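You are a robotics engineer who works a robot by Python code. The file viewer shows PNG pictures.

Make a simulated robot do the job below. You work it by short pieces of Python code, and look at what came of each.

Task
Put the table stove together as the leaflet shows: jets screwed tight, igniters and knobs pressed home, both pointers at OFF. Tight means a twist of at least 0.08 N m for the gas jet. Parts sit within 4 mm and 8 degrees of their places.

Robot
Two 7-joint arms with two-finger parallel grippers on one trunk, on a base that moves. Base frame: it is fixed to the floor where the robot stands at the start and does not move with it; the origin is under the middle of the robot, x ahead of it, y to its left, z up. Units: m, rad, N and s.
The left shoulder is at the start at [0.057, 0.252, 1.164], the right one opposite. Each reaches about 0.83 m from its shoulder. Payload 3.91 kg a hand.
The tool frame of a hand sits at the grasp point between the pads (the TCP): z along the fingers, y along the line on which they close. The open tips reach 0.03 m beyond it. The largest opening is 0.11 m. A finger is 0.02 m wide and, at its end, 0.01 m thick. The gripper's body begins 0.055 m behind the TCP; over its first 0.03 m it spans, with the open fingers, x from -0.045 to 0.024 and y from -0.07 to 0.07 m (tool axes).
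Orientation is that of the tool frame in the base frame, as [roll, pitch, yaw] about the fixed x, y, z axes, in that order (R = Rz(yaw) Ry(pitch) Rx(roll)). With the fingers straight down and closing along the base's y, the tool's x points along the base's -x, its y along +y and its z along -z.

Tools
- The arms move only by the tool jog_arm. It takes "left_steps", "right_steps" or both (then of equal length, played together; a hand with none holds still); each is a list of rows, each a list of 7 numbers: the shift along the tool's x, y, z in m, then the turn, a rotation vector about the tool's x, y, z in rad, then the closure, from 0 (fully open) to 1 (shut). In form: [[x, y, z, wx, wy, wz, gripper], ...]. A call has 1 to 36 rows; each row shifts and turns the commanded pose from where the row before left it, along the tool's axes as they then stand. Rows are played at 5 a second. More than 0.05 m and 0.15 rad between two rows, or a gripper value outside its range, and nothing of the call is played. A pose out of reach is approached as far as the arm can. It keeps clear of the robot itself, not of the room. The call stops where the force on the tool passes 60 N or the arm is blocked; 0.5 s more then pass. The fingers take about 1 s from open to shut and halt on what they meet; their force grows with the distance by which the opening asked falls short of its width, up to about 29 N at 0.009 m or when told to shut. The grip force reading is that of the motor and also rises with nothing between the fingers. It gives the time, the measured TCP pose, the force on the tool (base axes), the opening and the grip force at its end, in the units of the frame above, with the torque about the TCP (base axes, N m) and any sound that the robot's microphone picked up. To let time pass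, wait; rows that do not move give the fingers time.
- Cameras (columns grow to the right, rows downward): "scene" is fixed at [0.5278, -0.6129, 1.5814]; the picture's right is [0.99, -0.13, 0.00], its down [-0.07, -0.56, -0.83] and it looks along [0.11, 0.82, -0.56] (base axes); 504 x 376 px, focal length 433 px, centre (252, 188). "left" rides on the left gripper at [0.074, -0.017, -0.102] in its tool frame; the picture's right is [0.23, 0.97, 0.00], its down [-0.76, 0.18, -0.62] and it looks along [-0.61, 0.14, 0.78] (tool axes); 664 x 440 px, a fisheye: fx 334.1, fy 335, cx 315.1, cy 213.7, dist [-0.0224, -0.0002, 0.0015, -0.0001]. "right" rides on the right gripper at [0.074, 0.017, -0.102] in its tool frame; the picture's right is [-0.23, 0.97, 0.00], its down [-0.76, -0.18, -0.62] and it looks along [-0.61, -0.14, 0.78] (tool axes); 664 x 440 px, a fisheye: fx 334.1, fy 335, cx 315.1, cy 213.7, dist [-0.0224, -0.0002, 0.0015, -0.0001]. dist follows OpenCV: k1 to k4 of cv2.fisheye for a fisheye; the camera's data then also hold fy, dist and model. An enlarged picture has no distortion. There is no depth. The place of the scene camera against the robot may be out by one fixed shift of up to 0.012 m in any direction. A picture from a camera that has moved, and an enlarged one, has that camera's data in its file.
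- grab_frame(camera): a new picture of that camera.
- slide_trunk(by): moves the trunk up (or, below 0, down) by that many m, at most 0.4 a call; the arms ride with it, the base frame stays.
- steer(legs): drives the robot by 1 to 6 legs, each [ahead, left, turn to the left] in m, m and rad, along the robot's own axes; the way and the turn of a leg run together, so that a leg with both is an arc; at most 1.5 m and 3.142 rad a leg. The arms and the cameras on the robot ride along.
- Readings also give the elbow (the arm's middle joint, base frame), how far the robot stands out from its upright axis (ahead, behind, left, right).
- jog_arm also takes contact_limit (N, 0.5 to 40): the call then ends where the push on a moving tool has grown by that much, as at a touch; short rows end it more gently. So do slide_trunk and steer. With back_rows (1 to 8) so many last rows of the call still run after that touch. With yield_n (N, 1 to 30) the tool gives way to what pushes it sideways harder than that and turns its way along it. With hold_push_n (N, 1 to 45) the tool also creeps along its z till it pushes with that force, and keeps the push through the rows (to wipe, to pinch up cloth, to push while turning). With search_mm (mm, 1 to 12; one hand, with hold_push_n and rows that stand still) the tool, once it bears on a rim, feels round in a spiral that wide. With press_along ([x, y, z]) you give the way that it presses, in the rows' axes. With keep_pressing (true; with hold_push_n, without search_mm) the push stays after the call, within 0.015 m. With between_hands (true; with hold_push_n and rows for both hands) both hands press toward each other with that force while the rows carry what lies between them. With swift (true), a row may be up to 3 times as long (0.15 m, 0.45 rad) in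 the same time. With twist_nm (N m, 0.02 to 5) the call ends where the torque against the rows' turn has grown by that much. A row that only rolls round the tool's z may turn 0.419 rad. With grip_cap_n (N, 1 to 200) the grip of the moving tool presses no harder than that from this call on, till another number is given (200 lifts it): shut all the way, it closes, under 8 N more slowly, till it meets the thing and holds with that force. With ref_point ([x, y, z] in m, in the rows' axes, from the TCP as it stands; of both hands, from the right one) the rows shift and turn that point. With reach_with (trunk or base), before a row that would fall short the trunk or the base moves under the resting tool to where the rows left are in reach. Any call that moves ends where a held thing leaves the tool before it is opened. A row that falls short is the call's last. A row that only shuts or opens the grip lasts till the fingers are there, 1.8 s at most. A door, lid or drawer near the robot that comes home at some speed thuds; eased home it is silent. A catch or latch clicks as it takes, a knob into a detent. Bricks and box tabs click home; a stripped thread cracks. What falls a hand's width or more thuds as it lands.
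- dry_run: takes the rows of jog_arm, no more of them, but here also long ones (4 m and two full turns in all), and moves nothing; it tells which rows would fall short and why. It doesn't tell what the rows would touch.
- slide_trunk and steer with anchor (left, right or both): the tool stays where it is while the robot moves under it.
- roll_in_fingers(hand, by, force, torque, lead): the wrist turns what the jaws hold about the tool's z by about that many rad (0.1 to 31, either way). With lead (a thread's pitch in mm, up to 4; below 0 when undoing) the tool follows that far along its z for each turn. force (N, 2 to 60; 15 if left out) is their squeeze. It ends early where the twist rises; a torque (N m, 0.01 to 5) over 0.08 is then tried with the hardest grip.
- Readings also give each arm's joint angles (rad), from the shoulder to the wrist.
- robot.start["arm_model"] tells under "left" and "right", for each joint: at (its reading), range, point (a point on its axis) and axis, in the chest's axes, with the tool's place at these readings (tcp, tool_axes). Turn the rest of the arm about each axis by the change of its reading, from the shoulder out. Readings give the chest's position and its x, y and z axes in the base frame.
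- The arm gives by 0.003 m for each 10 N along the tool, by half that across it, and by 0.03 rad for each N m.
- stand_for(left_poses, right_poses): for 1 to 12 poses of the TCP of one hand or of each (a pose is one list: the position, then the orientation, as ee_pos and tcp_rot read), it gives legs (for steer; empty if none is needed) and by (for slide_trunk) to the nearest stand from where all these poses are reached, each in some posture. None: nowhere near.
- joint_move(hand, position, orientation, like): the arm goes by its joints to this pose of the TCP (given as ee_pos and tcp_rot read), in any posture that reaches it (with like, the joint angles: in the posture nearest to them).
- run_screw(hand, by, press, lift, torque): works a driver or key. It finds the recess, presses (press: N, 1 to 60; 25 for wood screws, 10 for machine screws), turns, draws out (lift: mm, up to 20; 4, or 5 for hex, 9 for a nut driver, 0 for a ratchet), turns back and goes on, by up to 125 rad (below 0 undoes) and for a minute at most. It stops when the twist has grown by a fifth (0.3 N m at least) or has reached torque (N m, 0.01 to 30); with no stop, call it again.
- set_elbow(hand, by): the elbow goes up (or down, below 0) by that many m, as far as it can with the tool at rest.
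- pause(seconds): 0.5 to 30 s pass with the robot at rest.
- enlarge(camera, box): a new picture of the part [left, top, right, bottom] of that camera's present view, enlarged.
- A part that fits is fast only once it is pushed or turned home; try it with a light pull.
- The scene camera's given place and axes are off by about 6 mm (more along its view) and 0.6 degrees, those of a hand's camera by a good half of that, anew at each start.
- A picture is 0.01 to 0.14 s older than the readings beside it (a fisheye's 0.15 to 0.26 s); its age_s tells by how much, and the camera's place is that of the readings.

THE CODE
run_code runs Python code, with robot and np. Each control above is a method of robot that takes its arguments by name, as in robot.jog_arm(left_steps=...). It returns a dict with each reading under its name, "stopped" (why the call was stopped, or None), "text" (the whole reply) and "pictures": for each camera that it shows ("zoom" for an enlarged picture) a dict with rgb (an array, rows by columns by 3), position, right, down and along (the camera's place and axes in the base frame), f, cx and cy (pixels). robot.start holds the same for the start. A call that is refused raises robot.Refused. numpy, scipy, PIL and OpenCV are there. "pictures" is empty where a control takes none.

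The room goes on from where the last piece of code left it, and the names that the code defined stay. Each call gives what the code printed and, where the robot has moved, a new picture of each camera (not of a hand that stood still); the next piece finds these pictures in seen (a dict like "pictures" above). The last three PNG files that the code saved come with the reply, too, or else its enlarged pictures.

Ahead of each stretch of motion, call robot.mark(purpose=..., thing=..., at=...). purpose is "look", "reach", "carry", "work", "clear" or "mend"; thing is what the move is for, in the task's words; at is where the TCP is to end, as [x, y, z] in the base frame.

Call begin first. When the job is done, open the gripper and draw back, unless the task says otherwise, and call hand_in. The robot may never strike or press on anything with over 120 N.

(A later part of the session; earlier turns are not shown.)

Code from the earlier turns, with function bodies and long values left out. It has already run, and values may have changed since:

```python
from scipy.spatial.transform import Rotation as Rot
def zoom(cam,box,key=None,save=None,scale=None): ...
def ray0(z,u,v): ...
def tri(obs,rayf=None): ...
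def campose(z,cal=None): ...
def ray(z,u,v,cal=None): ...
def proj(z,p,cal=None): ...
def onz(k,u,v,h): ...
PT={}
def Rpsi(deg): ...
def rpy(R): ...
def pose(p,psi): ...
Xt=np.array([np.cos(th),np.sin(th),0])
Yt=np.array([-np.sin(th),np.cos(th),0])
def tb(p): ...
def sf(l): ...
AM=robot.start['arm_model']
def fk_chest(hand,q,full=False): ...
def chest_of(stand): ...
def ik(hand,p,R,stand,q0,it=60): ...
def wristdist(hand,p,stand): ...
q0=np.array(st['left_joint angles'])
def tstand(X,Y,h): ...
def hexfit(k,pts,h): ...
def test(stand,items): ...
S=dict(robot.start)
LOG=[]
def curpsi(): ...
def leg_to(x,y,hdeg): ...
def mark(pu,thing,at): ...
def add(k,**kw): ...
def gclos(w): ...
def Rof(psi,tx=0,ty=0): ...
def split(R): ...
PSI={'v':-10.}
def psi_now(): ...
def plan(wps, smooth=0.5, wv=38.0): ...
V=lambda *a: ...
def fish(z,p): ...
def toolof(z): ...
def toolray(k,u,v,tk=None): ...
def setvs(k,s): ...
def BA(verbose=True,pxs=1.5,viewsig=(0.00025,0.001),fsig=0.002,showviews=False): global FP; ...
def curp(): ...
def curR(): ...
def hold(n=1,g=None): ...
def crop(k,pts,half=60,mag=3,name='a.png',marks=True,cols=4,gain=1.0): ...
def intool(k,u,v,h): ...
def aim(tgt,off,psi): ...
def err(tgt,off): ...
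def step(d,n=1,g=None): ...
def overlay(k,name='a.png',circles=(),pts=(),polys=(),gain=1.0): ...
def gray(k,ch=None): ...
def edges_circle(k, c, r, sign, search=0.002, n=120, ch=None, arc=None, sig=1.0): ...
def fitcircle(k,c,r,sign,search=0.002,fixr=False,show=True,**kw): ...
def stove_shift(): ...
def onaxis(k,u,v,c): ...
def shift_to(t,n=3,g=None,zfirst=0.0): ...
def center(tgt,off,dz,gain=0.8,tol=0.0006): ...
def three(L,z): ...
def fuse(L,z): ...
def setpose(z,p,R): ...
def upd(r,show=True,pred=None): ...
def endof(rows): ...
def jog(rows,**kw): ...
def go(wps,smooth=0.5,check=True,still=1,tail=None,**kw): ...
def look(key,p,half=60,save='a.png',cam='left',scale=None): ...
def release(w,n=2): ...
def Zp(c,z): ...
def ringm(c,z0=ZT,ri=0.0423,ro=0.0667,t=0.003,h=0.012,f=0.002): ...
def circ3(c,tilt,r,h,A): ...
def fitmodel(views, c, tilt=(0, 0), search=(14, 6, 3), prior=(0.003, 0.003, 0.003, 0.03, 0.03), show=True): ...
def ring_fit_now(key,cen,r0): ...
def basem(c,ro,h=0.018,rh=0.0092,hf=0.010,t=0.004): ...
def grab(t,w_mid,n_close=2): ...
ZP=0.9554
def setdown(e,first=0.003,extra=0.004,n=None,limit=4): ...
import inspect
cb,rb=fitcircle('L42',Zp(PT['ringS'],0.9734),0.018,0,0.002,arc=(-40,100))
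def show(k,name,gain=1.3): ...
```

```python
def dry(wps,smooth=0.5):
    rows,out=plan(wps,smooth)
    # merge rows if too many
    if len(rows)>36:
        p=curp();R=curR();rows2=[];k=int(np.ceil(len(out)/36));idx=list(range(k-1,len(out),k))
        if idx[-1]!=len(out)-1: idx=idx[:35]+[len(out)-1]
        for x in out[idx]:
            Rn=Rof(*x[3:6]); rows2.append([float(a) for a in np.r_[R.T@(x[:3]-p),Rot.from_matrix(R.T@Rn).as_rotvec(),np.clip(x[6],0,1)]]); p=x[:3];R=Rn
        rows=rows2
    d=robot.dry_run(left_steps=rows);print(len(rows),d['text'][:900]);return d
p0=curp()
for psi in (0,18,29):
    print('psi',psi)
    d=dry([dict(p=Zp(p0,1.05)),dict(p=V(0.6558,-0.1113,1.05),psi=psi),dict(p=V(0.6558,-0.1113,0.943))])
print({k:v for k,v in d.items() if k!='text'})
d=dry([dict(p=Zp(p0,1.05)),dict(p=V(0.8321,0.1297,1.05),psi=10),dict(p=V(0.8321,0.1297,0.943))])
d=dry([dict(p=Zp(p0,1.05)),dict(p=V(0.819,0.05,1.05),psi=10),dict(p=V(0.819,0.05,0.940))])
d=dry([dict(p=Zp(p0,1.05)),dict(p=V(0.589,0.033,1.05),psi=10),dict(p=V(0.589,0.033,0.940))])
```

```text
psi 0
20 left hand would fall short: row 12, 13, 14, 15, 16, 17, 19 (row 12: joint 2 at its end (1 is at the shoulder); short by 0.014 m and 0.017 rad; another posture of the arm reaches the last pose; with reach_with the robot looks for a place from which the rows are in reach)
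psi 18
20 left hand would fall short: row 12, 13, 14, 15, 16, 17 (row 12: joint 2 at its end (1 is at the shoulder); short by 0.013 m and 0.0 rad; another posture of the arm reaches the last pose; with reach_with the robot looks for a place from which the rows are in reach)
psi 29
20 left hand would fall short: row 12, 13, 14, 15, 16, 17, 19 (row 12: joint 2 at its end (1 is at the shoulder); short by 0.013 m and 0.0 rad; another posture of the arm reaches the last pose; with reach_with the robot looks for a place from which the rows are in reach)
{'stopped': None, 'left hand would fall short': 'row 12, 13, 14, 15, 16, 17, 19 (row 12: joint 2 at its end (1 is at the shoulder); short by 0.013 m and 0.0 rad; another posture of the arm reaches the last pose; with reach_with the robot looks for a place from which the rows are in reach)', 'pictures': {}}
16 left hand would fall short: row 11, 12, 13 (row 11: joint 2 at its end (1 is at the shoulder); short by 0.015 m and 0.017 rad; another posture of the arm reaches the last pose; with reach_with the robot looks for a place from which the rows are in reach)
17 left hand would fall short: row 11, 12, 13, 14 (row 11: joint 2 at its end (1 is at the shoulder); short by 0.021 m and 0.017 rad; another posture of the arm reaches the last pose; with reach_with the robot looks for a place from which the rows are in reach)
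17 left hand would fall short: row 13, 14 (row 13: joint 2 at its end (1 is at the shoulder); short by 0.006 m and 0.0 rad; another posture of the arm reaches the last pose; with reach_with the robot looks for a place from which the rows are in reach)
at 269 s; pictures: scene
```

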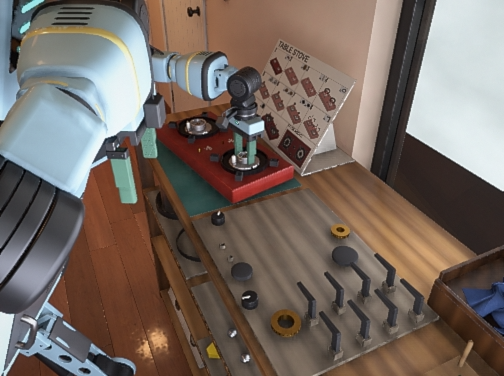

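```python
print([k for k in LOG[-1].keys() if 'elbow' in k or 'trunk' in k])
last=None
for i,L in enumerate(LOG):
    if 'tp' not in L: continue
    if last is not None and np.linalg.norm(L['tp']-last)<0.04: continue
    last=L['tp']
    print(i,L.get('time_s'),np.round(L['tp'],2),'psi %.0f'%split(L['tR'])[0],np.round(L['left_joint angles'],2),np.round(L.get('left_elbow',[0]),2),L.get('robot x, y, heading'),L.get('trunk travel'))
print(robot.start['text'][:3000])
```

```text
['left_elbow', 'right_elbow', 'trunk travel left (down, up)']
18 105.2 [0.64 0.41 0.99] psi 45 [-0.46  1.71  0.88  1.87  1.66 -1.54  1.38] [0.37 0.56 1.19] [0.1444, 0.0157, -0.182] None
21 171.6 [0.56 0.12 0.97] psi 10 [-0.58  2.44  0.94  2.23  1.77 -1.13  1.7 ] [0.51 0.4  1.29] [0.1444, 0.0157, -0.182] None
23 178.1 [0.48 0.61 1.02] psi 29 [-0.81  1.12  1.55  1.84  1.5  -1.89  0.5 ] [0.19 0.58 1.12] [0.1444, 0.0157, -0.182] None
31 191.7 [0.57 0.08 0.97] psi 10 [-0.91  2.47  1.34  2.12  1.68 -1.4   1.77] [0.55 0.38 1.21] [0.1444, 0.0157, -0.182] None
33 197.7 [0.61 0.39 1.02] psi 29 [-0.68  1.65  1.22  2.01  1.65 -1.66  1.2 ] [0.36 0.56 1.17] [0.1444, 0.0157, -0.182] None
39 207.6 [0.73 0.29 0.96] psi 20 [-0.83  2.15  1.1   1.59  1.74 -1.36  1.08] [0.49 0.47 1.21] [0.1444, 0.0157, -0.182] None
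42 212.3 [0.73 0.29 1.06] psi 20 [-0.69  2.17  1.16  1.56  1.82 -1.55  1.06] [0.48 0.47 1.24] [0.1444, 0.0157, -0.182] None
43 216.2 [0.49 0.69 1.03] psi 29 [-0.73  1.18  1.52  1.53  1.4  -1.9   0.23] [0.21 0.58 1.12] [0.1444, 0.0157, -0.182] None
45 220.7 [0.49 0.69 0.98] psi 29 [-0.75  1.15  1.41  1.54  1.42 -1.77  0.23] [0.2  0.58 1.12] [0.1444, 0.0157, -0.182] None
47 226.5 [0.67 0.1  0.96] psi 20 [-0.96  2.49  1.29  1.77  1.69 -1.38  1.61] [0.55 0.38 1.21] [0.1444, 0.0157, -0.182] None
50 233.5 [0.61 0.47 1.03] psi 29 [-0.59  1.53  1.18  1.87  1.61 -1.74  0.96] [0.32 0.58 1.17] [0.1444, 0.0157, -0.182] None
52 237.2 [0.61 0.47 0.99] psi 29 [-0.63  1.52  1.1   1.88  1.57 -1.61  0.95] [0.31 0.58 1.16] [0.1444, 0.0157, -0.182] None
55 243.5 [0.61 0.22 0.97] psi 29 [-0.78  2.1   1.09  2.12  1.65 -1.35  1.71] [0.47 0.49 1.23] [0.1444, 0.0157, -0.182] None
57 250.3 [0.52 0.63 1.01] psi 29 [-0.7   1.21  1.37  1.68  1.44 -1.83  0.44] [0.22 0.58 1.12] [0.1444, 0.0157, -0.182] None
60 258.2 [0.63 0.15 0.97] psi 29 [-0.88  2.31  1.22  1.99  1.67 -1.36  1.8 ] [0.52 0.43 1.22] [0.1444, 0.0157, -0.182] None
62 264.0 [0.64 0.41 1.01] psi 29 [-0.59  1.7   1.05  1.88  1.65 -1.59  1.11] [0.37 0.56 1.19] [0.1444, 0.0157, -0.182] None
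time_s: 0.0
left_ee_pos: [0.4606, 0.3225, 1.1732]
left_tcp_rot: [-3.141, -0.001, -3.141]
left_ft_force: [-0.6, 0.0, 0.2]
left_ft_torque: [0.0, -0.01, 0.0]
left_gripper_width: 0.1097
left_grasp_force: 0.1
left_joint angles: [2.253, 0.976, -1.307, 1.751, 1.824, -2.011, 0.852]
left_elbow: [0.2582, 0.5092, 1.226]
right_ee_pos: [0.2976, -0.0265, 1.2616]
right_tcp_rot: [3.141, 0.0, -3.14]
right_ft_force: [0.1, -0.1, -0.3]
right_ft_torque: [-0.02, -0.03, -0.02]
right_gripper_width: 0.1103
right_grasp_force: 0.0
right_joint angles: [2.731, 0.316, -1.424, 1.831, -0.784, 1.712, -1.515]
right_elbow: [0.2943, -0.3265, 1.3884]
trunk travel left (down, up): [-0.425, 0.089]
robot x, y, heading: [-0.0019, 0.0009, 0.001]
stands out: [0.514, 0.28, 0.585, 0.386]
chest position: [0.0378, -0.0007, 1.1724]
chest axes: [[0.913, 0.0, -0.4079], [0.0, 1.0, 0.0], [0.4079, 0.0, 0.913]]
at 269 s; pictures: none, as the robot has not moved
```

```python
for i,L in enumerate(LOG[:24]):
    try: print(i,L.get('time_s'),np.round(L['left_ee_pos'],2),'psi %.0f'%(np.degrees(L['left_tcp_rot'][2])%360-180),np.round(L['left_joint angles'],2),np.round(L.get('left_elbow',[0]),2),L.get('robot x, y, heading'))
    except Exception as ex: print(i,ex)
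```

```text
0 1.7 [0.65 0.25 1.17] psi -10 [ 2.25  0.98 -1.31  1.75  1.82 -2.01  0.85] [0.49 0.47 1.23] [0.1441, 0.0157, -0.182]
1 4.2 [0.54 0.17 1.  ] psi 18 [ 2.09  0.99 -1.59  2.31  1.65 -1.58  1.81] [0.49 0.47 1.18] [0.1444, 0.0157, -0.182]
2 4.7 [0.54 0.17 1.  ] psi 18 [ 2.09  0.99 -1.59  2.31  1.65 -1.58  1.81] [0.49 0.47 1.18] [0.1444, 0.0157, -0.182]
3 6.6 [0.54 0.17 0.94] psi 17 [ 1.96  1.   -1.66  2.33  1.48 -1.49  1.82] [0.49 0.47 1.16] [0.1444, 0.0157, -0.182]
4 8.0 [0.54 0.17 0.94] psi 19 [ 1.95  0.98 -1.65  2.32  1.49 -1.5   1.85] [0.5  0.47 1.16] [0.1444, 0.0157, -0.182]
5 12.1 [0.51 0.63 1.03] psi 45 [ 2.07  1.93 -1.46  1.7   1.57 -1.75  0.74] [0.21 0.58 1.16] [0.1444, 0.0157, -0.182]
6 13.4 [0.52 0.63 1.  ] psi 45 [ 2.09  1.93 -1.55  1.7   1.55 -1.68  0.73] [0.21 0.59 1.16] [0.1444, 0.0157, -0.182]
7 14.3 [0.52 0.63 1.  ] psi 45 [ 2.08  1.93 -1.56  1.69  1.55 -1.67  0.73] [0.21 0.58 1.16] [0.1444, 0.0157, -0.182]
8 15.8 [0.52 0.63 0.99] psi 45 [ 2.08  1.93 -1.56  1.7   1.55 -1.66  0.73] [0.21 0.58 1.16] [0.1444, 0.0157, -0.182]
9 19.1 [0.52 0.63 0.99] psi -135 [ 1.87  1.94 -1.44  1.7   1.61 -1.57 -2.41] [0.21 0.58 1.18] [0.1444, 0.0157, -0.182]
10 61.1 [0.52 0.63 0.99] psi -103 [ 1.21  2.03 -1.1   1.7   1.86 -1.28 -1.91] [0.22 0.57 1.26] [0.1444, 0.0157, -0.182]
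11 90.1 [0.52 0.63 0.99] psi 12 [ 0.97  2.09 -1.01  1.7   2.   -1.14  0.04] [0.24 0.56 1.3 ] [0.1444, 0.0157, -0.182]
12 95.2 [0.54 0.08 0.96] psi -5 [-0.7   2.55  1.01  2.19  1.73 -1.13  1.55] [0.54 0.36 1.28] [0.1444, 0.0157, -0.182]
13 96.4 [0.55 0.08 0.94] psi -5 [-0.8   2.55  1.05  2.17  1.66 -1.15  1.58] [0.54 0.36 1.25] [0.1444, 0.0157, -0.182]
14 97.3 [0.55 0.08 0.94] psi -5 [-0.8   2.55  1.05  2.18  1.66 -1.15  1.58] [0.55 0.36 1.25] [0.1444, 0.0157, -0.182]
15 100.8 [0.64 0.41 1.02] psi 45 [-0.43  1.72  0.93  1.87  1.69 -1.61  1.38] [0.37 0.56 1.2 ] [0.1444, 0.0157, -0.182]
16 101.8 [0.64 0.41 1.  ] psi 45 [-0.45  1.71  0.9   1.87  1.66 -1.56  1.38] [0.37 0.56 1.19] [0.1444, 0.0157, -0.182]
17 102.8 [0.64 0.41 1.  ] psi 45 [-0.46  1.71  0.89  1.88  1.66 -1.55  1.38] [0.37 0.56 1.19] [0.1444, 0.0157, -0.182]
18 105.2 [0.64 0.41 0.99] psi 45 [-0.46  1.71  0.88  1.87  1.66 -1.54  1.38] [0.37 0.56 1.19] [0.1444, 0.0157, -0.182]
19 108.3 [0.64 0.41 0.99] psi -161 [-0.35  1.73  0.76  1.88  1.66 -1.51 -2.22] [0.37 0.56 1.2 ] [0.1444, 0.0157, -0.182]
20 166.6 [0.64 0.41 0.99] psi -108 [-0.01  1.86  0.3   1.88  1.78 -1.35 -1.32] [0.37 0.55 1.24] [0.1444, 0.0157, -0.182]
21 171.6 [0.56 0.12 0.97] psi 10 [-0.58  2.44  0.94  2.23  1.77 -1.13  1.7 ] [0.51 0.4  1.29] [0.1444, 0.0157, -0.182]
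22 173.6 [0.55 0.12 0.95] psi 10 [-0.7   2.44  0.96  2.22  1.67 -1.13  1.74] [0.53 0.4  1.26] [0.1444, 0.0157, -0.182]
23 178.1 [0.48 0.61 1.02] psi 29 [-0.81  1.12  1.55  1.84  1.5  -1.89  0.5 ] [0.19 0.58 1.12] [0.1444, 0.0157, -0.182]
at 269 s; pictures: none, as the robot has not moved
```

```python
st0=(0.1444,0.0157,-10.43)
def fkw(q,stand=st0):
    cp,cR=chest_of(stand);p,R,J=fk_chest('left',q,True);return cp+cR@p,cR@R,cp+cR@J[3][0]
qc=np.array(S['left_joint angles'])
qa,e=ik('left',V(0.6393,0.4139,1.06),Rpsi(29),st0,qc);print(qa,e,fkw(qa))
def jline(qa,qb,stand=st0):
    for s in np.linspace(0,1,9):
        p,R,el=fkw(qa+(qb-qa)*s,stand);print('   ',np.round(p,3),'tilt %.0f'%np.degrees(np.arccos(-R[2,2])),'elbow',np.round(el,2))
for tgt,psi in [(V(0.6558,-0.1113,1.05),10),(V(0.645,0.25,1.07),22),(V(0.64,0.36,1.07),25)]:
    qb,e=ik('left',tgt,Rpsi(psi),st0,[2.05,1.0,-1.55,1.9,1.6,-1.6,1.5]);print(tgt,np.round(qb,2),e);jline(qa,qb)
```

```text
[ 0.0234  1.8165  0.4804  1.8511  1.8082 -1.5769  1.0741] 1.8061770013672952e-16 (array([0.6393, 0.4139, 1.06  ]), array([[-0.8746, -0.4848, -0.    ],
       [-0.4848,  0.8746,  0.    ],
       [-0.    , -0.    , -1.    ]]), array([0.3646, 0.5545, 1.2411]))
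[ 0.6558 -0.1113  1.05  ] [ 2.22  0.06 -1.67  1.26  1.81 -1.56  1.54] 2.496838673683372e-16
code101:8: RuntimeWarning: invalid value encountered in arccos
  p,R,el=fkw(qa+(qb-qa)*s,stand);print('   ',np.round(p,3),'tilt %.0f'%np.degrees(np.arccos(-R[2,2])),'elbow',np.round(el,2))
    [0.639 0.414 1.06 ] tilt nan elbow [0.36 0.55 1.24]
    [0.631 0.443 1.016] tilt 12 elbow [0.34 0.57 1.18]
    [0.639 0.416 0.963] tilt 25 elbow [0.34 0.57 1.1 ]
    [0.662 0.339 0.927] tilt 36 elbow [0.38 0.53 1.05]
    [0.685 0.23  0.921] tilt 42 elbow [0.45 0.48 1.02]
    [0.694 0.112 0.945] tilt 42 elbow [0.51 0.41 1.03]
    [0.683 0.009 0.981] tilt 35 elbow [0.56 0.33 1.08]
    [ 0.664 -0.067  1.016] tilt 20 elbow [0.58 0.26 1.15]
    [ 0.656 -0.111  1.05 ] tilt nan elbow [0.57 0.18 1.24]
[0.645 0.25  1.07 ] [ 2.32  1.09 -1.68  1.95  1.78 -1.69  1.43] 1.277087652019349e-16
    [0.639 0.414 1.06 ] tilt nan elbow [0.36 0.55 1.24]
    [0.624 0.433 1.049] tilt 4 elbow [0.34 0.57 1.22]
    [0.615 0.43  1.033] tilt 8 elbow [0.33 0.57 1.19]
    [0.615 0.408 1.018] tilt 13 elbow [0.34 0.57 1.16]
    [0.622 0.373 1.01 ] tilt 16 elbow [0.36 0.56 1.14]
    [0.63  0.331 1.013] tilt 16 elbow [0.39 0.55 1.13]
    [0.637 0.293 1.025] tilt 14 elbow [0.42 0.53 1.15]
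    [0.642 0.264 1.045] tilt 8 elbow [0.45 0.52 1.18]
    [0.645 0.25  1.07 ] tilt nan elbow [0.47 0.5  1.22]
[0.64 0.36 1.07] [ 2.27  1.34 -1.6   1.91  1.71 -1.78  1.2 ] 2.0823322314172394e-16
    [0.639 0.414 1.06 ] tilt nan elbow [0.36 0.55 1.24]
    [0.625 0.438 1.058] tilt 1 elbow [0.34 0.57 1.23]
    [0.615 0.448 1.051] tilt 4 elbow [0.33 0.57 1.21]
    [0.61  0.445 1.041] tilt 6 elbow [0.33 0.57 1.19]
    [0.612 0.431 1.033] tilt 8 elbow [0.33 0.57 1.17]
    [0.618 0.411 1.032] tilt 9 elbow [0.35 0.57 1.16]
    [0.626 0.389 1.037] tilt 8 elbow [0.37 0.56 1.16]
    [0.634 0.371 1.05 ] tilt 5 elbow [0.39 0.55 1.17]
    [0.64 0.36 1.07] tilt nan elbow [0.4  0.55 1.19]
at 269 s; pictures: none, as the robot has not moved
```

```python
p0=curp()
mark('reach','large burner crown',(0.6558,-0.1113,0.9437))
go([dict(p=Zp(p0,1.03),v=0.12),dict(p=V(0.640,0.40,1.095),w=0.070)],still=0)
tgt=V(0.646,0.25,1.10);psi=20
qb,e=ik('left',tgt,Rpsi(psi),st0,[2.05,1.0,-1.55,1.9,1.6,-1.6,1.5]);print(qb)
r=robot.joint_move(hand='left',position=[float(a) for a in tgt],orientation=[float(a) for a in Rot.from_matrix(Rpsi(psi)).as_euler('xyz')],like=[float(a) for a in qb])
upd(r);PSI['v']=psi
print(S['left_elbow'])
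d=dry([dict(p=V(0.6558,-0.1113,1.03),psi=5),dict(p=V(0.6558,-0.1113,0.943))])
```

```text
t 270.4  p [0.6405 0.4012 1.0941] inn [ 0.6  1.5 -1.2] psi 28.91 tilt [-0.11 -0.3 ] F [-0.2, -0.3, 0.8] T [-0.01, -0.01, 0.03] w 0.0702 gf 0.0 q [-0.42  1.78  1.09  1.82  1.76 -1.76  1.13]
[ 2.3889  1.074  -1.6812  1.9125  1.8306 -1.7331  1.3803]
t 277.2  p [0.6465 0.2502 1.0998] inn None psi 19.99 tilt [0.18 0.06] F [0.1, -0.3, 0.7] T [0.0, 0.01, 0.03] w 0.0702 gf 0.1 q [-0.78  2.08  1.47  1.9   1.82 -1.73  1.37]
[0.4644, 0.4923, 1.2339]
14 left hand would fall short: row 7, 8, 9, 10, 11, 12 (row 7: joint 2 at its end (1 is at the shoulder); short by 0.04 m and 0.035 rad; another posture of the arm reaches the last pose; with reach_with the robot looks for a place from which the rows are in reach)
at 277 s; pictures: scene, left
```

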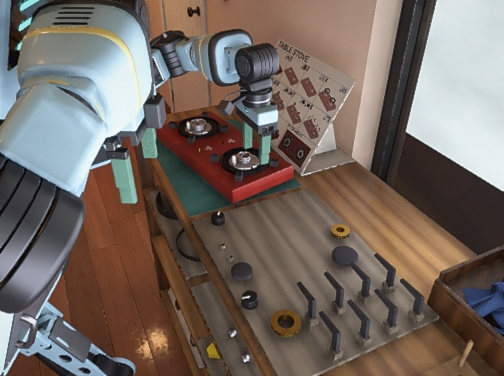

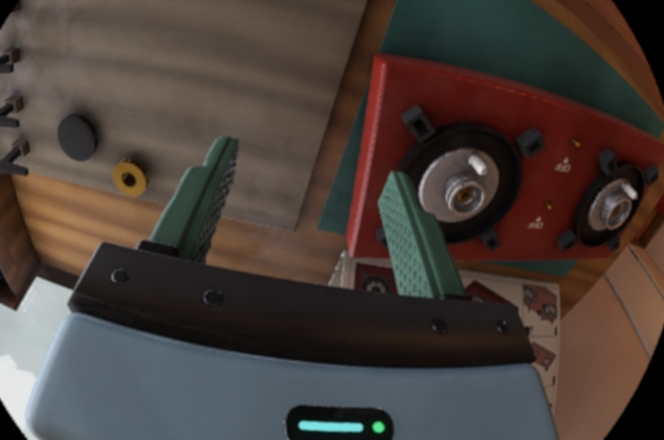

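```python
print(r['text'])
qa=np.array(S['left_joint angles'])
qb,e=ik('left',V(0.6558,-0.1113,1.08),Rpsi(5),st0,[2.05,1.0,-1.55,1.9,1.6,-1.6,1.5]);print(qb);jline(qa,qb)
print();jline(np.array([-0.42,1.78,1.09,1.82,1.76,-1.76,1.13]),np.array([2.3889,1.074,-1.6812,1.9125,1.8306,-1.7331,1.3803]))
print(robot.joint_move.__doc__)
```

```text
time_s: 277.2
left_ee_pos: [0.6478, 0.2493, 1.1001]
left_tcp_rot: [3.138, 0.0, -2.793]
left_ft_force: [0.1, -0.3, 0.7]
left_ft_torque: [0.0, 0.01, 0.03]
left_gripper_width: 0.0702
left_grasp_force: 0.1
left_joint angles: [-0.78, 2.079, 1.47, 1.895, 1.819, -1.733, 1.372]
left_elbow: [0.4644, 0.4923, 1.2339]
right_ee_pos: [0.431, -0.064, 1.2615]
right_tcp_rot: [-3.141, -0.001, 2.961]
right_ft_force: [-0.4, 0.9, -1.0]
right_ft_torque: [-0.02, 0.0, 0.02]
right_gripper_width: 0.1103
right_grasp_force: 0.1
right_joint angles: [2.716, 0.318, -1.424, 1.84, -0.792, 1.707, -1.511]
right_elbow: [0.3741, -0.3581, 1.3898]
trunk travel left (down, up): [-0.427, 0.087]
robot x, y, heading: [0.1444, 0.0157, -0.182]
stands out: [0.507, 0.28, 0.598, 0.386]
chest position: [0.1778, 0.0086, 1.176]
chest axes: [[0.9015, -0.1644, -0.4003], [0.1794, 0.9838, 0.0001], [0.3938, -0.0719, 0.9164]]
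[ 2.2721  0.0554 -1.6619  1.2345  1.8603 -1.5943  1.439 ]
    [0.651 0.249 1.094] tilt 0 elbow [0.47 0.49 1.23]
    [0.652 0.377 1.104] tilt 3 elbow [0.39 0.55 1.23]
    [0.632 0.455 1.064] tilt 14 elbow [0.34 0.57 1.17]
    [0.633 0.447 0.992] tilt 29 elbow [0.33 0.57 1.09]
    [0.665 0.35  0.941] tilt 44 elbow [0.38 0.52 1.02]
    [0.696 0.2   0.946] tilt 51 elbow [0.46 0.45 1.  ]
    [0.693 0.049 0.992] tilt 46 elbow [0.54 0.36 1.04]
    [ 0.665 -0.06   1.039] tilt 28 elbow [0.58 0.27 1.14]
    [ 0.656 -0.111  1.08 ] tilt nan elbow [0.56 0.18 1.25]

    [0.646 0.401 1.093] tilt 0 elbow [0.38 0.55 1.22]
    [0.628 0.432 1.087] tilt 2 elbow [0.35 0.57 1.21]
    [0.616 0.441 1.07 ] tilt 7 elbow [0.34 0.57 1.18]
    [0.614 0.425 1.05 ] tilt 12 elbow [0.34 0.57 1.15]
    [0.622 0.388 1.038] tilt 16 elbow [0.36 0.56 1.13]
    [0.632 0.341 1.039] tilt 18 elbow [0.39 0.55 1.13]
    [0.64  0.295 1.051] tilt 16 elbow [0.43 0.53 1.14]
    [0.644 0.261 1.073] tilt 9 elbow [0.46 0.51 1.18]
    [0.646 0.25  1.1  ] tilt nan elbow [0.47 0.49 1.23]
None
at 277 s; pictures: none, as the robot has not moved
```

```python
rg=np.array(AM['left']['range'])
Yd=V(np.cos(np.radians(108)),np.sin(np.radians(108)),0)
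tips=[V(0.6896,-0.0548,0)+i*0.0613*Xt-j*0.077*Yt for j in (0,1) for i in range(4)]
feet=[t-0.05*Yd for t in tips]
items=[('crownL',V(0.6558,-0.1113,0.944),-20),('crownS',V(0.8321,0.1297,0.944),0),('capS',V(0.589,0.033,0.94),-30),('capL',V(0.819,0.05,0.94),0),('ringL',Zp(PT['ringL'],1.04),50),('ringS',Zp(PT['ringS'],1.04),29)]
items+=[('sup%d'%i,Zp(f,0.97),-72) for i,f in enumerate(feet)]
for b in 'LS':
    for s,ps in (('bl',74),('fl',164),('fr',-106),('br',-16)): items.append(('h%s_%s'%(b,s),Zp(PT['h%s_%s'%(b,s)],1.05),ps))
def marg(stand,items,show=False):
    ms=[]
    for n,p,ps in items:
        seed=np.array([-0.8,1.8,1.2,1.8,1.65,-1.55,0.]);
        cp,cR=chest_of(stand);sh=cp+cR@np.array(AM['left']['point'][1]);d=p-sh;az=np.degrees(np.arctan2(d[1],d[0]));ha=np.degrees(np.arccos(min(1,np.linalg.norm(d[:2])/0.655)))
        seed[1]=np.pi/2+np.radians(stand[2]+90-(az+ha));seed[3]=2*np.radians(ha);seed[6]=np.clip(np.radians((ps-(az-ha)+6+180)%360-180),-2.9,2.9)
        q,e=ik('left',p,Rpsi(ps),stand,np.clip(seed,rg[:,0],rg[:,1]),it=30)
        m=np.minimum(q-rg[:,0],rg[:,1]-q);ms.append(m.min()-20*e)
        if show: print('  %-7s %5d'%(n,ps),np.round(q,2),'e %.3f'%e,'wd %.3f'%wristdist('left',p,stand),'m %.2f j%d'%(m.min(),m.argmin()+1),'elb',np.round(fkw(q,stand)[2],2))
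    return np.array(ms)
for stand in [(0.132,0.059,-50),(0.125,0.04,-55)]:
    print(stand,tb(V(stand[0],stand[1],0)));marg(stand,items,True)
```

```text
(0.132, 0.059, -50) [0.1438 0.0153 0.    ]
  crownL    -20 [-0.66  2.25  0.83  1.94  1.75 -1.15  1.42] e 0.000 wd 0.412 m 0.31 j2 elb [0.68 0.17 1.25]
  crownS      0 [-0.44  1.57  0.77  1.67  1.56 -1.48  0.98] e 0.000 wd 0.474 m 0.53 j6 elb [0.64 0.37 1.16]
  capS      -30 [-0.44  1.75  0.67  2.46  1.49 -1.36  1.38] e 0.000 wd 0.271 m 0.05 j4 elb [0.66 0.33 1.2 ]
  capL        0 [-0.5   1.83  0.67  1.66  1.71 -1.3   1.13] e 0.000 wd 0.476 m 0.65 j1 elb [0.67 0.31 1.21]
  ringL      50 [-1.05  0.29  1.84  1.62  1.49 -1.87  0.48] e 0.000 wd 0.486 m 0.10 j1 elb [0.26 0.49 1.14]
  ringS      29 [-1.    0.61  1.78  2.1   1.61 -1.89  0.94] e 0.000 wd 0.371 m 0.12 j6 elb [0.36 0.51 1.13]
  sup0      -72 [-0.62  2.2   0.84  1.81  1.81 -1.23  0.33] e 0.000 wd 0.442 m 0.36 j2 elb [0.68 0.19 1.26]
  sup1      -72 [-0.62  2.17  0.81  1.65  1.85 -1.25  0.14] e 0.000 wd 0.478 m 0.40 j2 elb [0.68 0.2  1.25]
  sup2      -72 [-0.65  2.17  0.79  1.45  1.9  -1.27 -0.07] e 0.000 wd 0.519 m 0.40 j2 elb [0.68 0.2  1.24]
  sup3      -72 [-0.73  2.2   0.8   1.19  1.97 -1.29 -0.29] e 0.000 wd 0.564 m 0.37 j2 elb [0.69 0.18 1.23]
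  sup4      -72 [-0.78  2.4   0.97  1.51  1.88 -1.27  0.25] e 0.000 wd 0.508 m 0.17 j2 elb [0.68 0.12 1.24]
  sup5      -72 [-0.79  2.38  0.94  1.33  1.92 -1.28  0.05] e 0.000 wd 0.540 m 0.19 j2 elb [0.68 0.12 1.24]
  sup6      -72 [-0.84  2.39  0.94  1.1   1.97 -1.32 -0.16] e 0.000 wd 0.577 m 0.18 j2 elb [0.68 0.12 1.23]
  sup7      -72 [-0.95  2.45  0.98  0.75  2.02 -1.39 -0.41] e 0.000 wd 0.617 m 0.11 j2 elb [0.68 0.09 1.2 ]
  hL_bl      74 [-1.07  0.51  1.91  1.14  1.34 -1.88  0.62] e 0.000 wd 0.571 m 0.08 j1 elb [0.33 0.51 1.15]
  hL_fl     164 [-1.08  0.13  1.87  1.59  1.5  -1.88  2.29] e 0.000 wd 0.491 m 0.08 j1 elb [0.21 0.47 1.15]
  hL_fr    -106 [-1.07  0.14  1.86  1.97  1.61 -1.88 -2.02] e 0.000 wd 0.405 m 0.09 j1 elb [0.21 0.47 1.15]
  hL_br     -16 [-1.05  0.49  1.85  1.55  1.47 -1.9  -0.53] e 0.000 wd 0.499 m 0.10 j1 elb [0.32 0.51 1.14]
  hS_bl      74 [-1.02  0.63  1.82  1.81  1.54 -1.91  1.44] e 0.000 wd 0.444 m 0.10 j6 elb [0.37 0.51 1.14]
  hS_fl     164 [-1.15  0.3   1.83  2.24  1.74 -1.75  3.  ] e 0.046 wd 0.335 m 0.00 j1 elb [0.26 0.49 1.17]
  hS_fr    -106 [-0.99  0.68  1.82  2.33  1.73 -1.91 -1.1 ] e 0.000 wd 0.308 m 0.10 j6 elb [0.38 0.51 1.13]
  hS_br     -16 [-0.96  0.87  1.76  1.89  1.56 -1.93  0.2 ] e 0.000 wd 0.423 m 0.08 j6 elb [0.45 0.5  1.13]
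(0.125, 0.04, -55) [ 0.1312 -0.0006  0.    ]
  crownL    -20 [-0.54  2.05  0.72  2.05  1.69 -1.19  1.43] e 0.000 wd 0.384 m 0.46 j4 elb [0.69 0.18 1.24]
  crownS      0 [-0.52  1.35  0.99  1.69  1.44 -1.62  0.89] e 0.000 wd 0.470 m 0.38 j6 elb [0.62 0.35 1.12]
  capS      -30 [-0.51  1.4   0.83  2.51  1.43 -1.59  1.26] e 0.008 wd 0.250 m 0.00 j4 elb [0.63 0.34 1.13]
  capL        0 [-0.44  1.55  0.77  1.71  1.54 -1.49  1.09] e 0.000 wd 0.465 m 0.52 j6 elb [0.65 0.31 1.16]
  ringL      50 [-1.06  0.26  1.86  1.43  1.44 -1.86  0.35] e 0.000 wd 0.523 m 0.09 j1 elb [0.28 0.46 1.14]
  ringS      29 [-1.02  0.48  1.8   2.01  1.59 -1.88  0.8 ] e 0.000 wd 0.395 m 0.12 j6 elb [0.35 0.47 1.13]
  sup0      -72 [-0.5   1.99  0.75  1.92  1.74 -1.29  0.34] e 0.000 wd 0.417 m 0.58 j2 elb [0.68 0.2  1.24]
  sup1      -72 [-0.5   1.95  0.74  1.75  1.76 -1.32  0.14] e 0.000 wd 0.456 m 0.62 j2 elb [0.68 0.21 1.23]
  sup2      -72 [-0.53  1.95  0.73  1.55  1.8  -1.32 -0.06] e 0.000 wd 0.500 m 0.61 j2 elb [0.68 0.2  1.23]
  sup3      -72 [-0.6   2.    0.73  1.29  1.88 -1.32 -0.28] e 0.000 wd 0.548 m 0.55 j1 elb [0.69 0.19 1.23]
  sup4      -72 [-0.65  2.22  0.83  1.64  1.86 -1.24  0.26] e 0.000 wd 0.480 m 0.35 j2 elb [0.69 0.12 1.25]
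  sup5      -72 [-0.66  2.19  0.81  1.47  1.9  -1.26  0.07] e 0.000 wd 0.515 m 0.37 j2 elb [0.69 0.12 1.24]
  sup6      -72 [-0.71  2.2   0.81  1.25  1.95 -1.29 -0.14] e 0.000 wd 0.554 m 0.37 j2 elb [0.69 0.12 1.24]
  sup7      -72 [-0.81  2.25  0.84  0.94  2.03 -1.33 -0.38] e 0.000 wd 0.598 m 0.32 j2 elb [0.69 0.1  1.22]
  hL_bl      74 [-1.1   0.53  1.98  0.85  1.24 -1.86  0.44] e 0.000 wd 0.608 m 0.05 j1 elb [0.37 0.47 1.16]
  hL_fl     164 [-1.08  0.12  1.89  1.39  1.44 -1.87  2.16] e 0.000 wd 0.529 m 0.07 j1 elb [0.23 0.44 1.15]
  hL_fr    -106 [-1.07  0.09  1.86  1.82  1.57 -1.88 -2.14] e 0.000 wd 0.442 m 0.08 j1 elb [0.22 0.44 1.15]
  hL_br     -16 [-1.06  0.45  1.87  1.38  1.42 -1.89 -0.67] e 0.000 wd 0.532 m 0.09 j1 elb [0.34 0.47 1.15]
  hS_bl      74 [-1.04  0.54  1.84  1.68  1.51 -1.9   1.31] e 0.000 wd 0.471 m 0.11 j6 elb [0.37 0.47 1.14]
  hS_fl     164 [-1.09  0.22  1.85  2.12  1.67 -1.85  3.  ] e 0.008 wd 0.365 m 0.00 j7 elb [0.26 0.45 1.15]
  hS_fr    -106 [-1.03  0.51  1.84  2.26  1.7  -1.9  -1.26] e 0.000 wd 0.328 m 0.11 j6 elb [0.36 0.47 1.14]
  hS_br     -16 [-1.    0.74  1.8   1.81  1.54 -1.92  0.07] e 0.000 wd 0.443 m 0.09 j6 elb [0.44 0.46 1.14]
at 277 s; pictures: none, as the robot has not moved
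```

```python
tgt=V(0.6558,-0.1113,1.09);psi=5
qb,e=ik('left',tgt,Rpsi(psi),st0,[2.05,1.0,-1.55,1.9,1.6,-1.6,1.5]);print(qb)
try:
    r=robot.joint_move(hand='left',position=[float(a) for a in tgt],orientation=[float(a) for a in Rot.from_matrix(Rpsi(psi)).as_euler('xyz')],like=[float(a) for a in qb])
    upd(r);PSI['v']=psi
    print(S['left_elbow'])
except robot.Refused as ex:
    print('refused',ex)
```

```text
[ 2.29    0.0517 -1.6592  1.2221  1.876  -1.6064  1.4317]
t 284.5  p [ 0.6565 -0.1112  1.0899] inn None psi 4.78 tilt [0.05 0.03] F [0.4, 0.4, 0.6] T [0.01, 0.02, 0.01] w 0.0702 gf 0.1 q [ 2.27  0.04 -1.66  1.2   1.86 -1.61  1.41]
[0.5528, 0.1796, 1.2616]
at 284 s; pictures: scene, left
```

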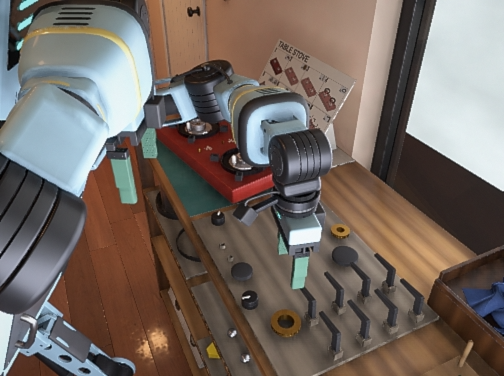

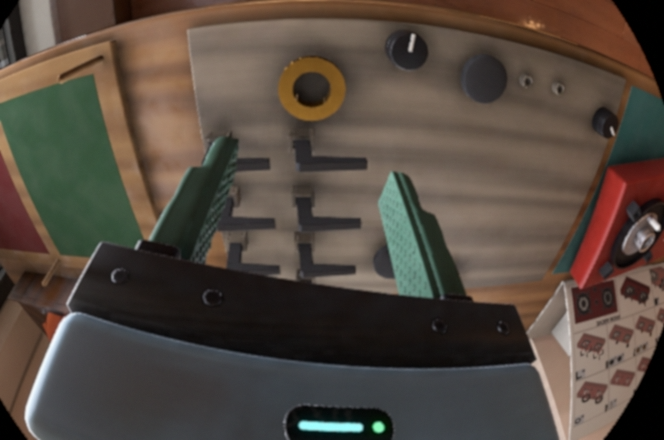

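```python
look('L43a',V(0.6558,-0.1113,0.9234),50,None)
look('L43b',V(0.70,-0.085,0.95),50,'b.png')
look('L43c',V(0.79,-0.05,0.95),60,'c.png')
look('L43d',V(0.589,0.033,0.92),40,None)
look('L43e',V(0.596,-0.049,0.928),40,None)
c,r_=fitcircle('L43a',V(0.6558,-0.1113,0.9234),0.0157,0,0.002,arc=(0,360))
c2,r2=fitcircle('L43a',V(0.6558,-0.1113,0.9234),0.0275,0,0.002,arc=(-80,80))
overlay('L43a','a.png',circles=[(c,r_),(c2,r2)],gain=1.3)
```

```text
L43a c [ 659.53 -111.85  923.4 ] r 15.94 inl 113/118 rms 0.05
L43a c [ 659.66 -111.79  923.4 ] r 27.95 inl 120/120 rms 0.02
at 284 s; pictures: b.png, c.png, a.png
```

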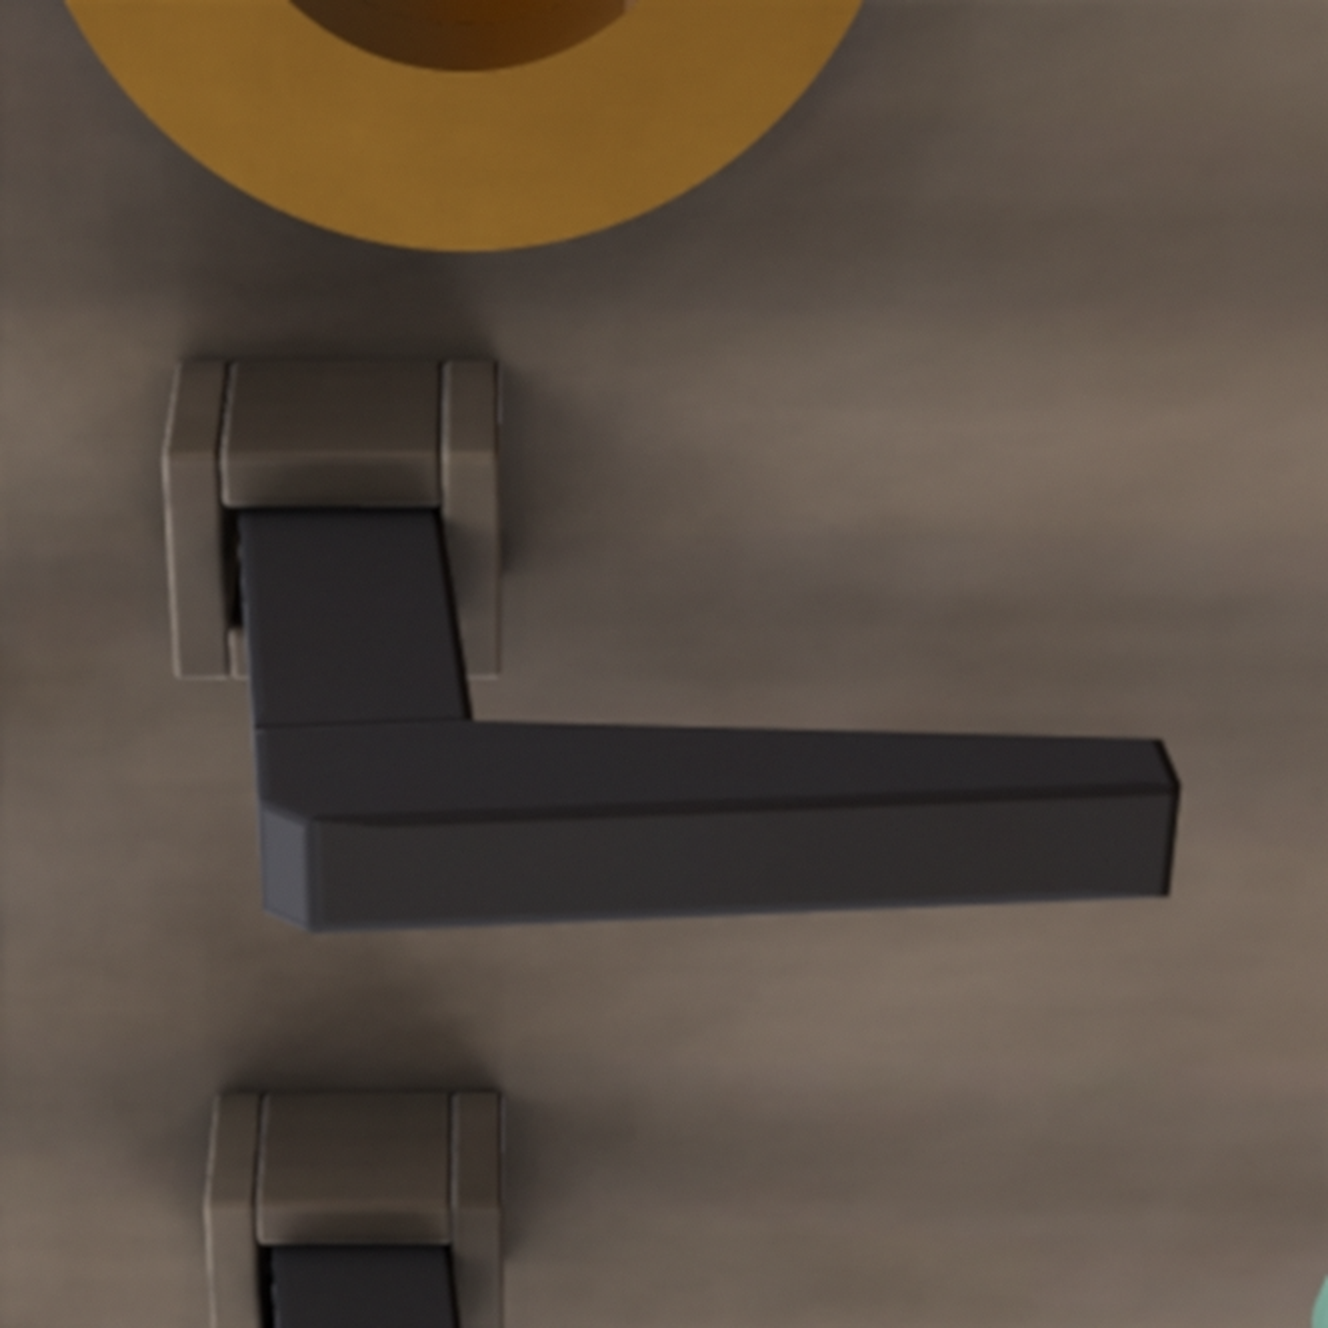

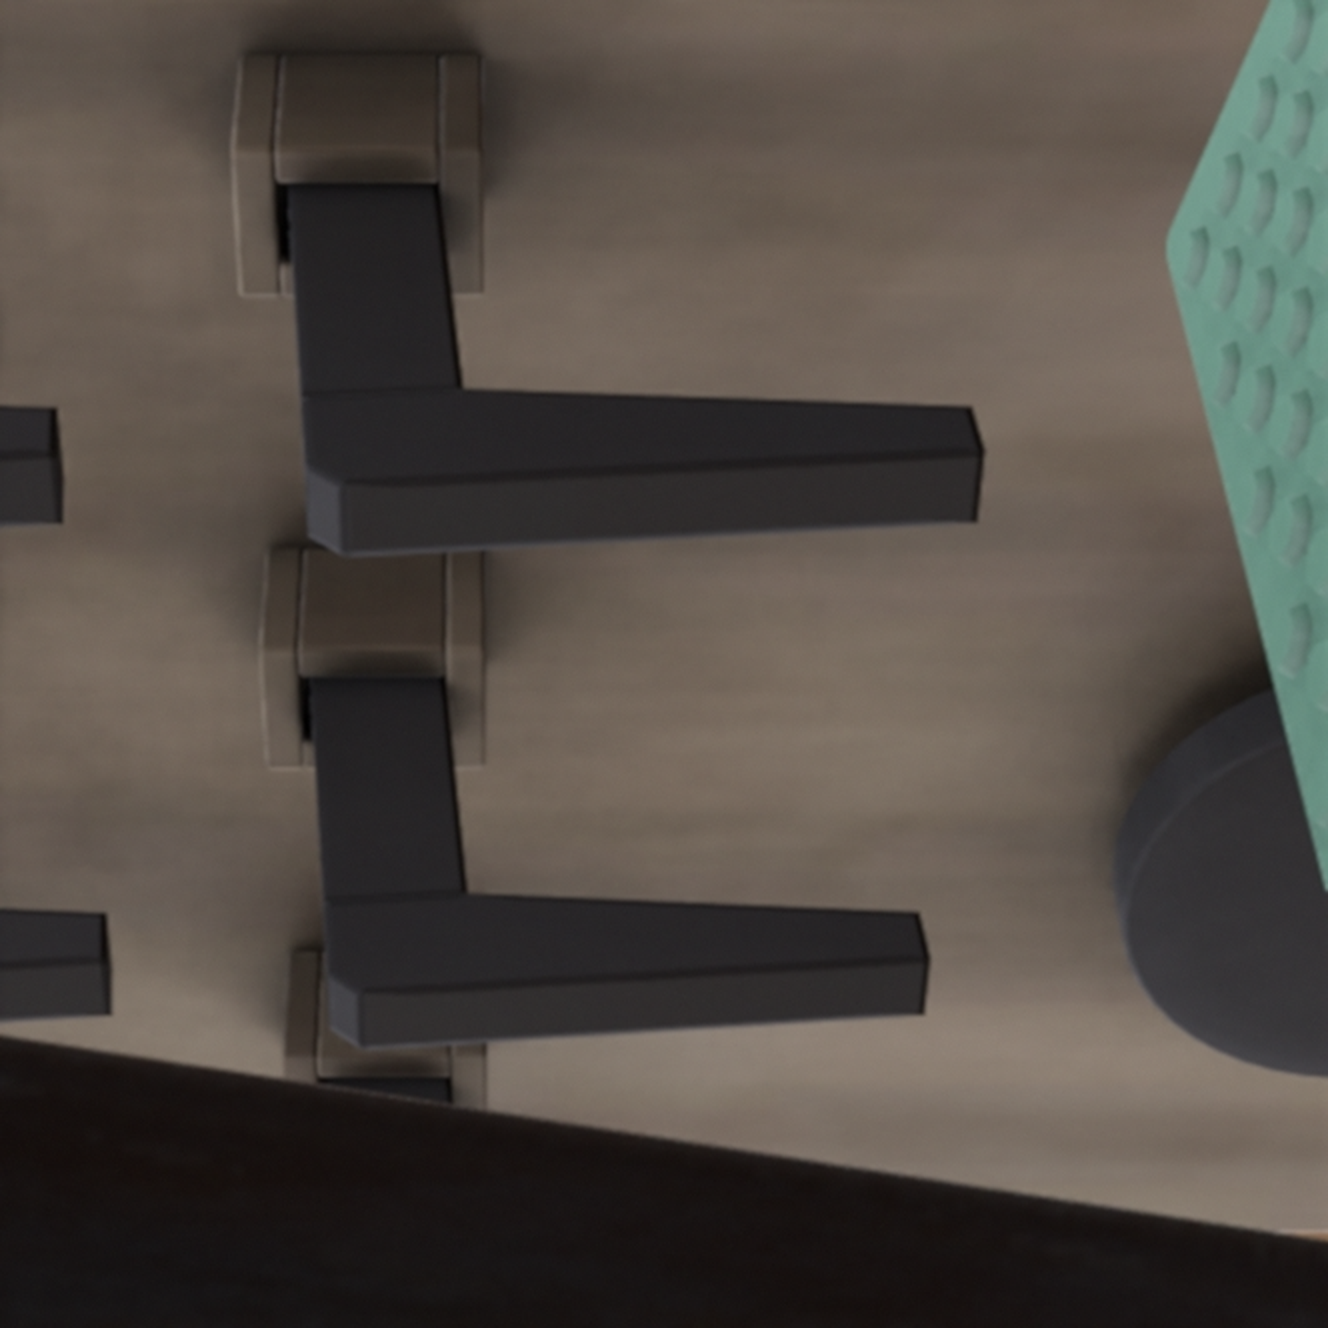

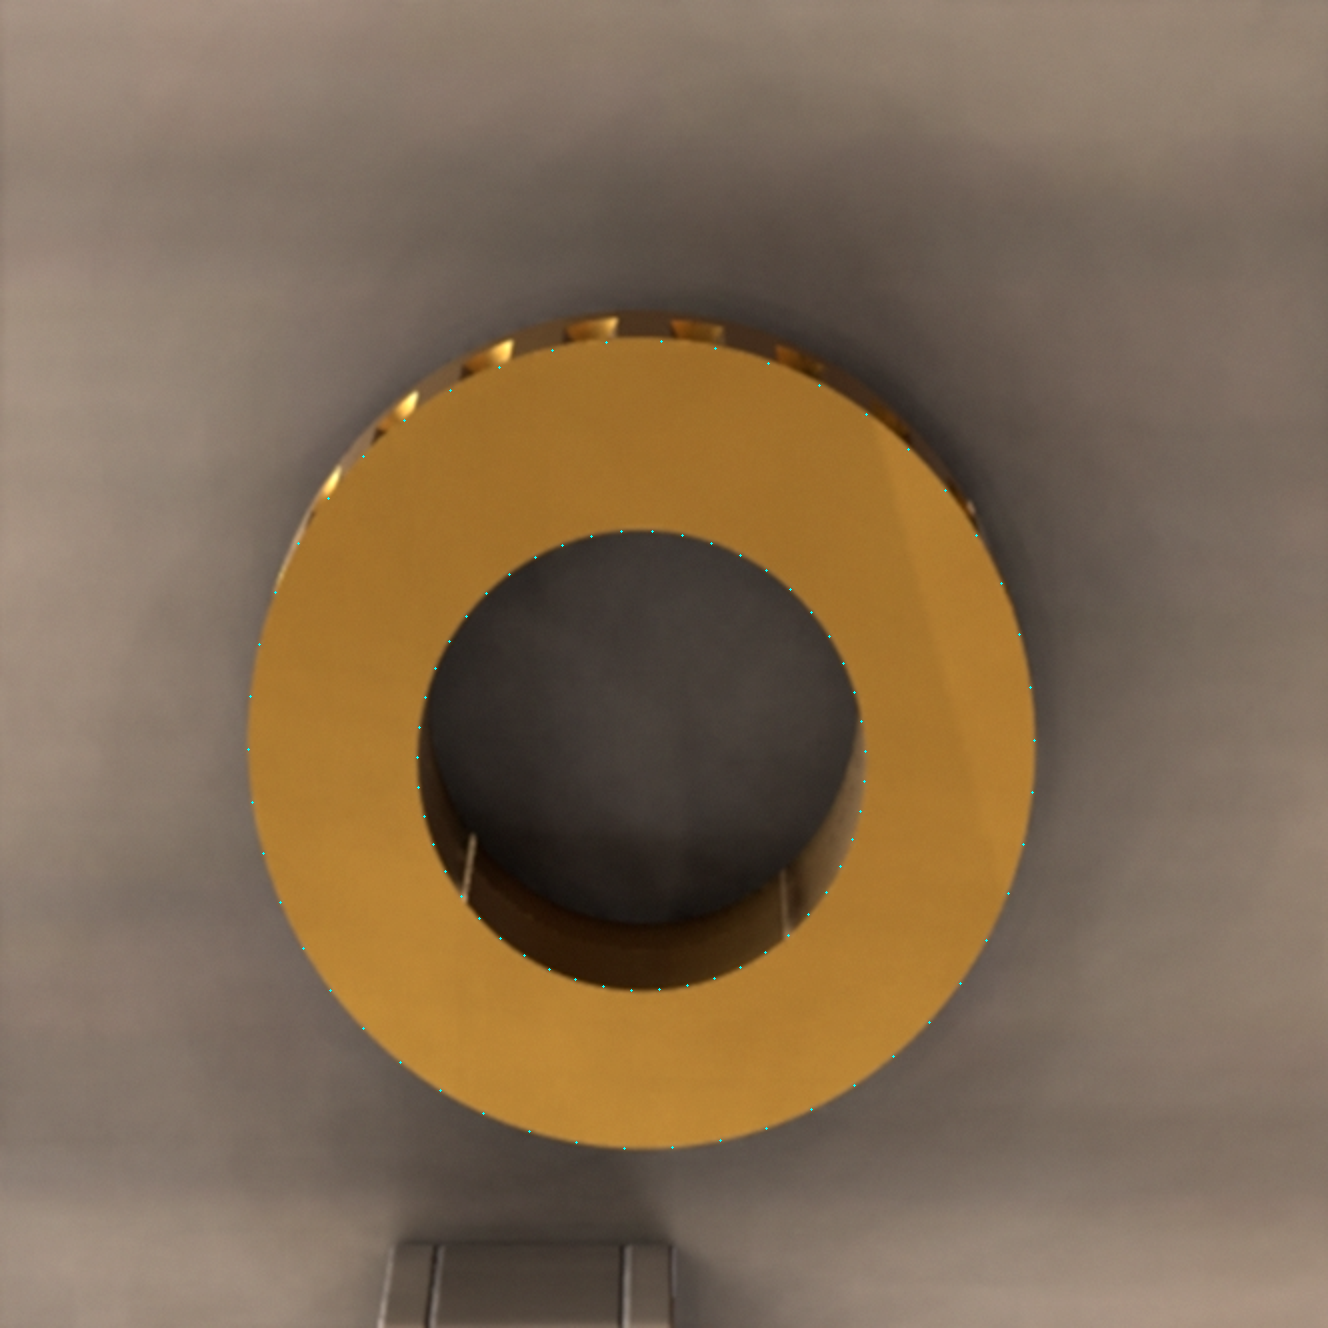

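```python
c=V(0.6592,-0.1118,0.9234)
go([dict(p=Zp(c,0.968),psi=10,v=0.15)],still=3)
look('L44',c,110,None)
c,r_=fitcircle('L44',c,0.016,0,0.002,arc=(0,360))
overlay('L44','a.png',circles=[(c,r_),(c,0.028)],gain=1.3)
print(curR().T@(c-curp()))
```

```text
t 286.6  p [ 0.6589 -0.1133  0.9668] inn [-0.4 -1.8 -1.4] psi 9.92 tilt [0.17 0.14] F [0.3, 0.2, 0.8] T [0.03, 0.08, -0.01] w 0.0702 gf 0.0 q [ 2.1   0.04 -1.79  1.25  1.76 -1.41  1.53]
L44 c [ 656.75 -112.61  923.4 ] r 15.76 inl 120/120 rms 0.03
[0.0019 0.0009 0.0434]
at 287 s; pictures: scene, left, a.png
```

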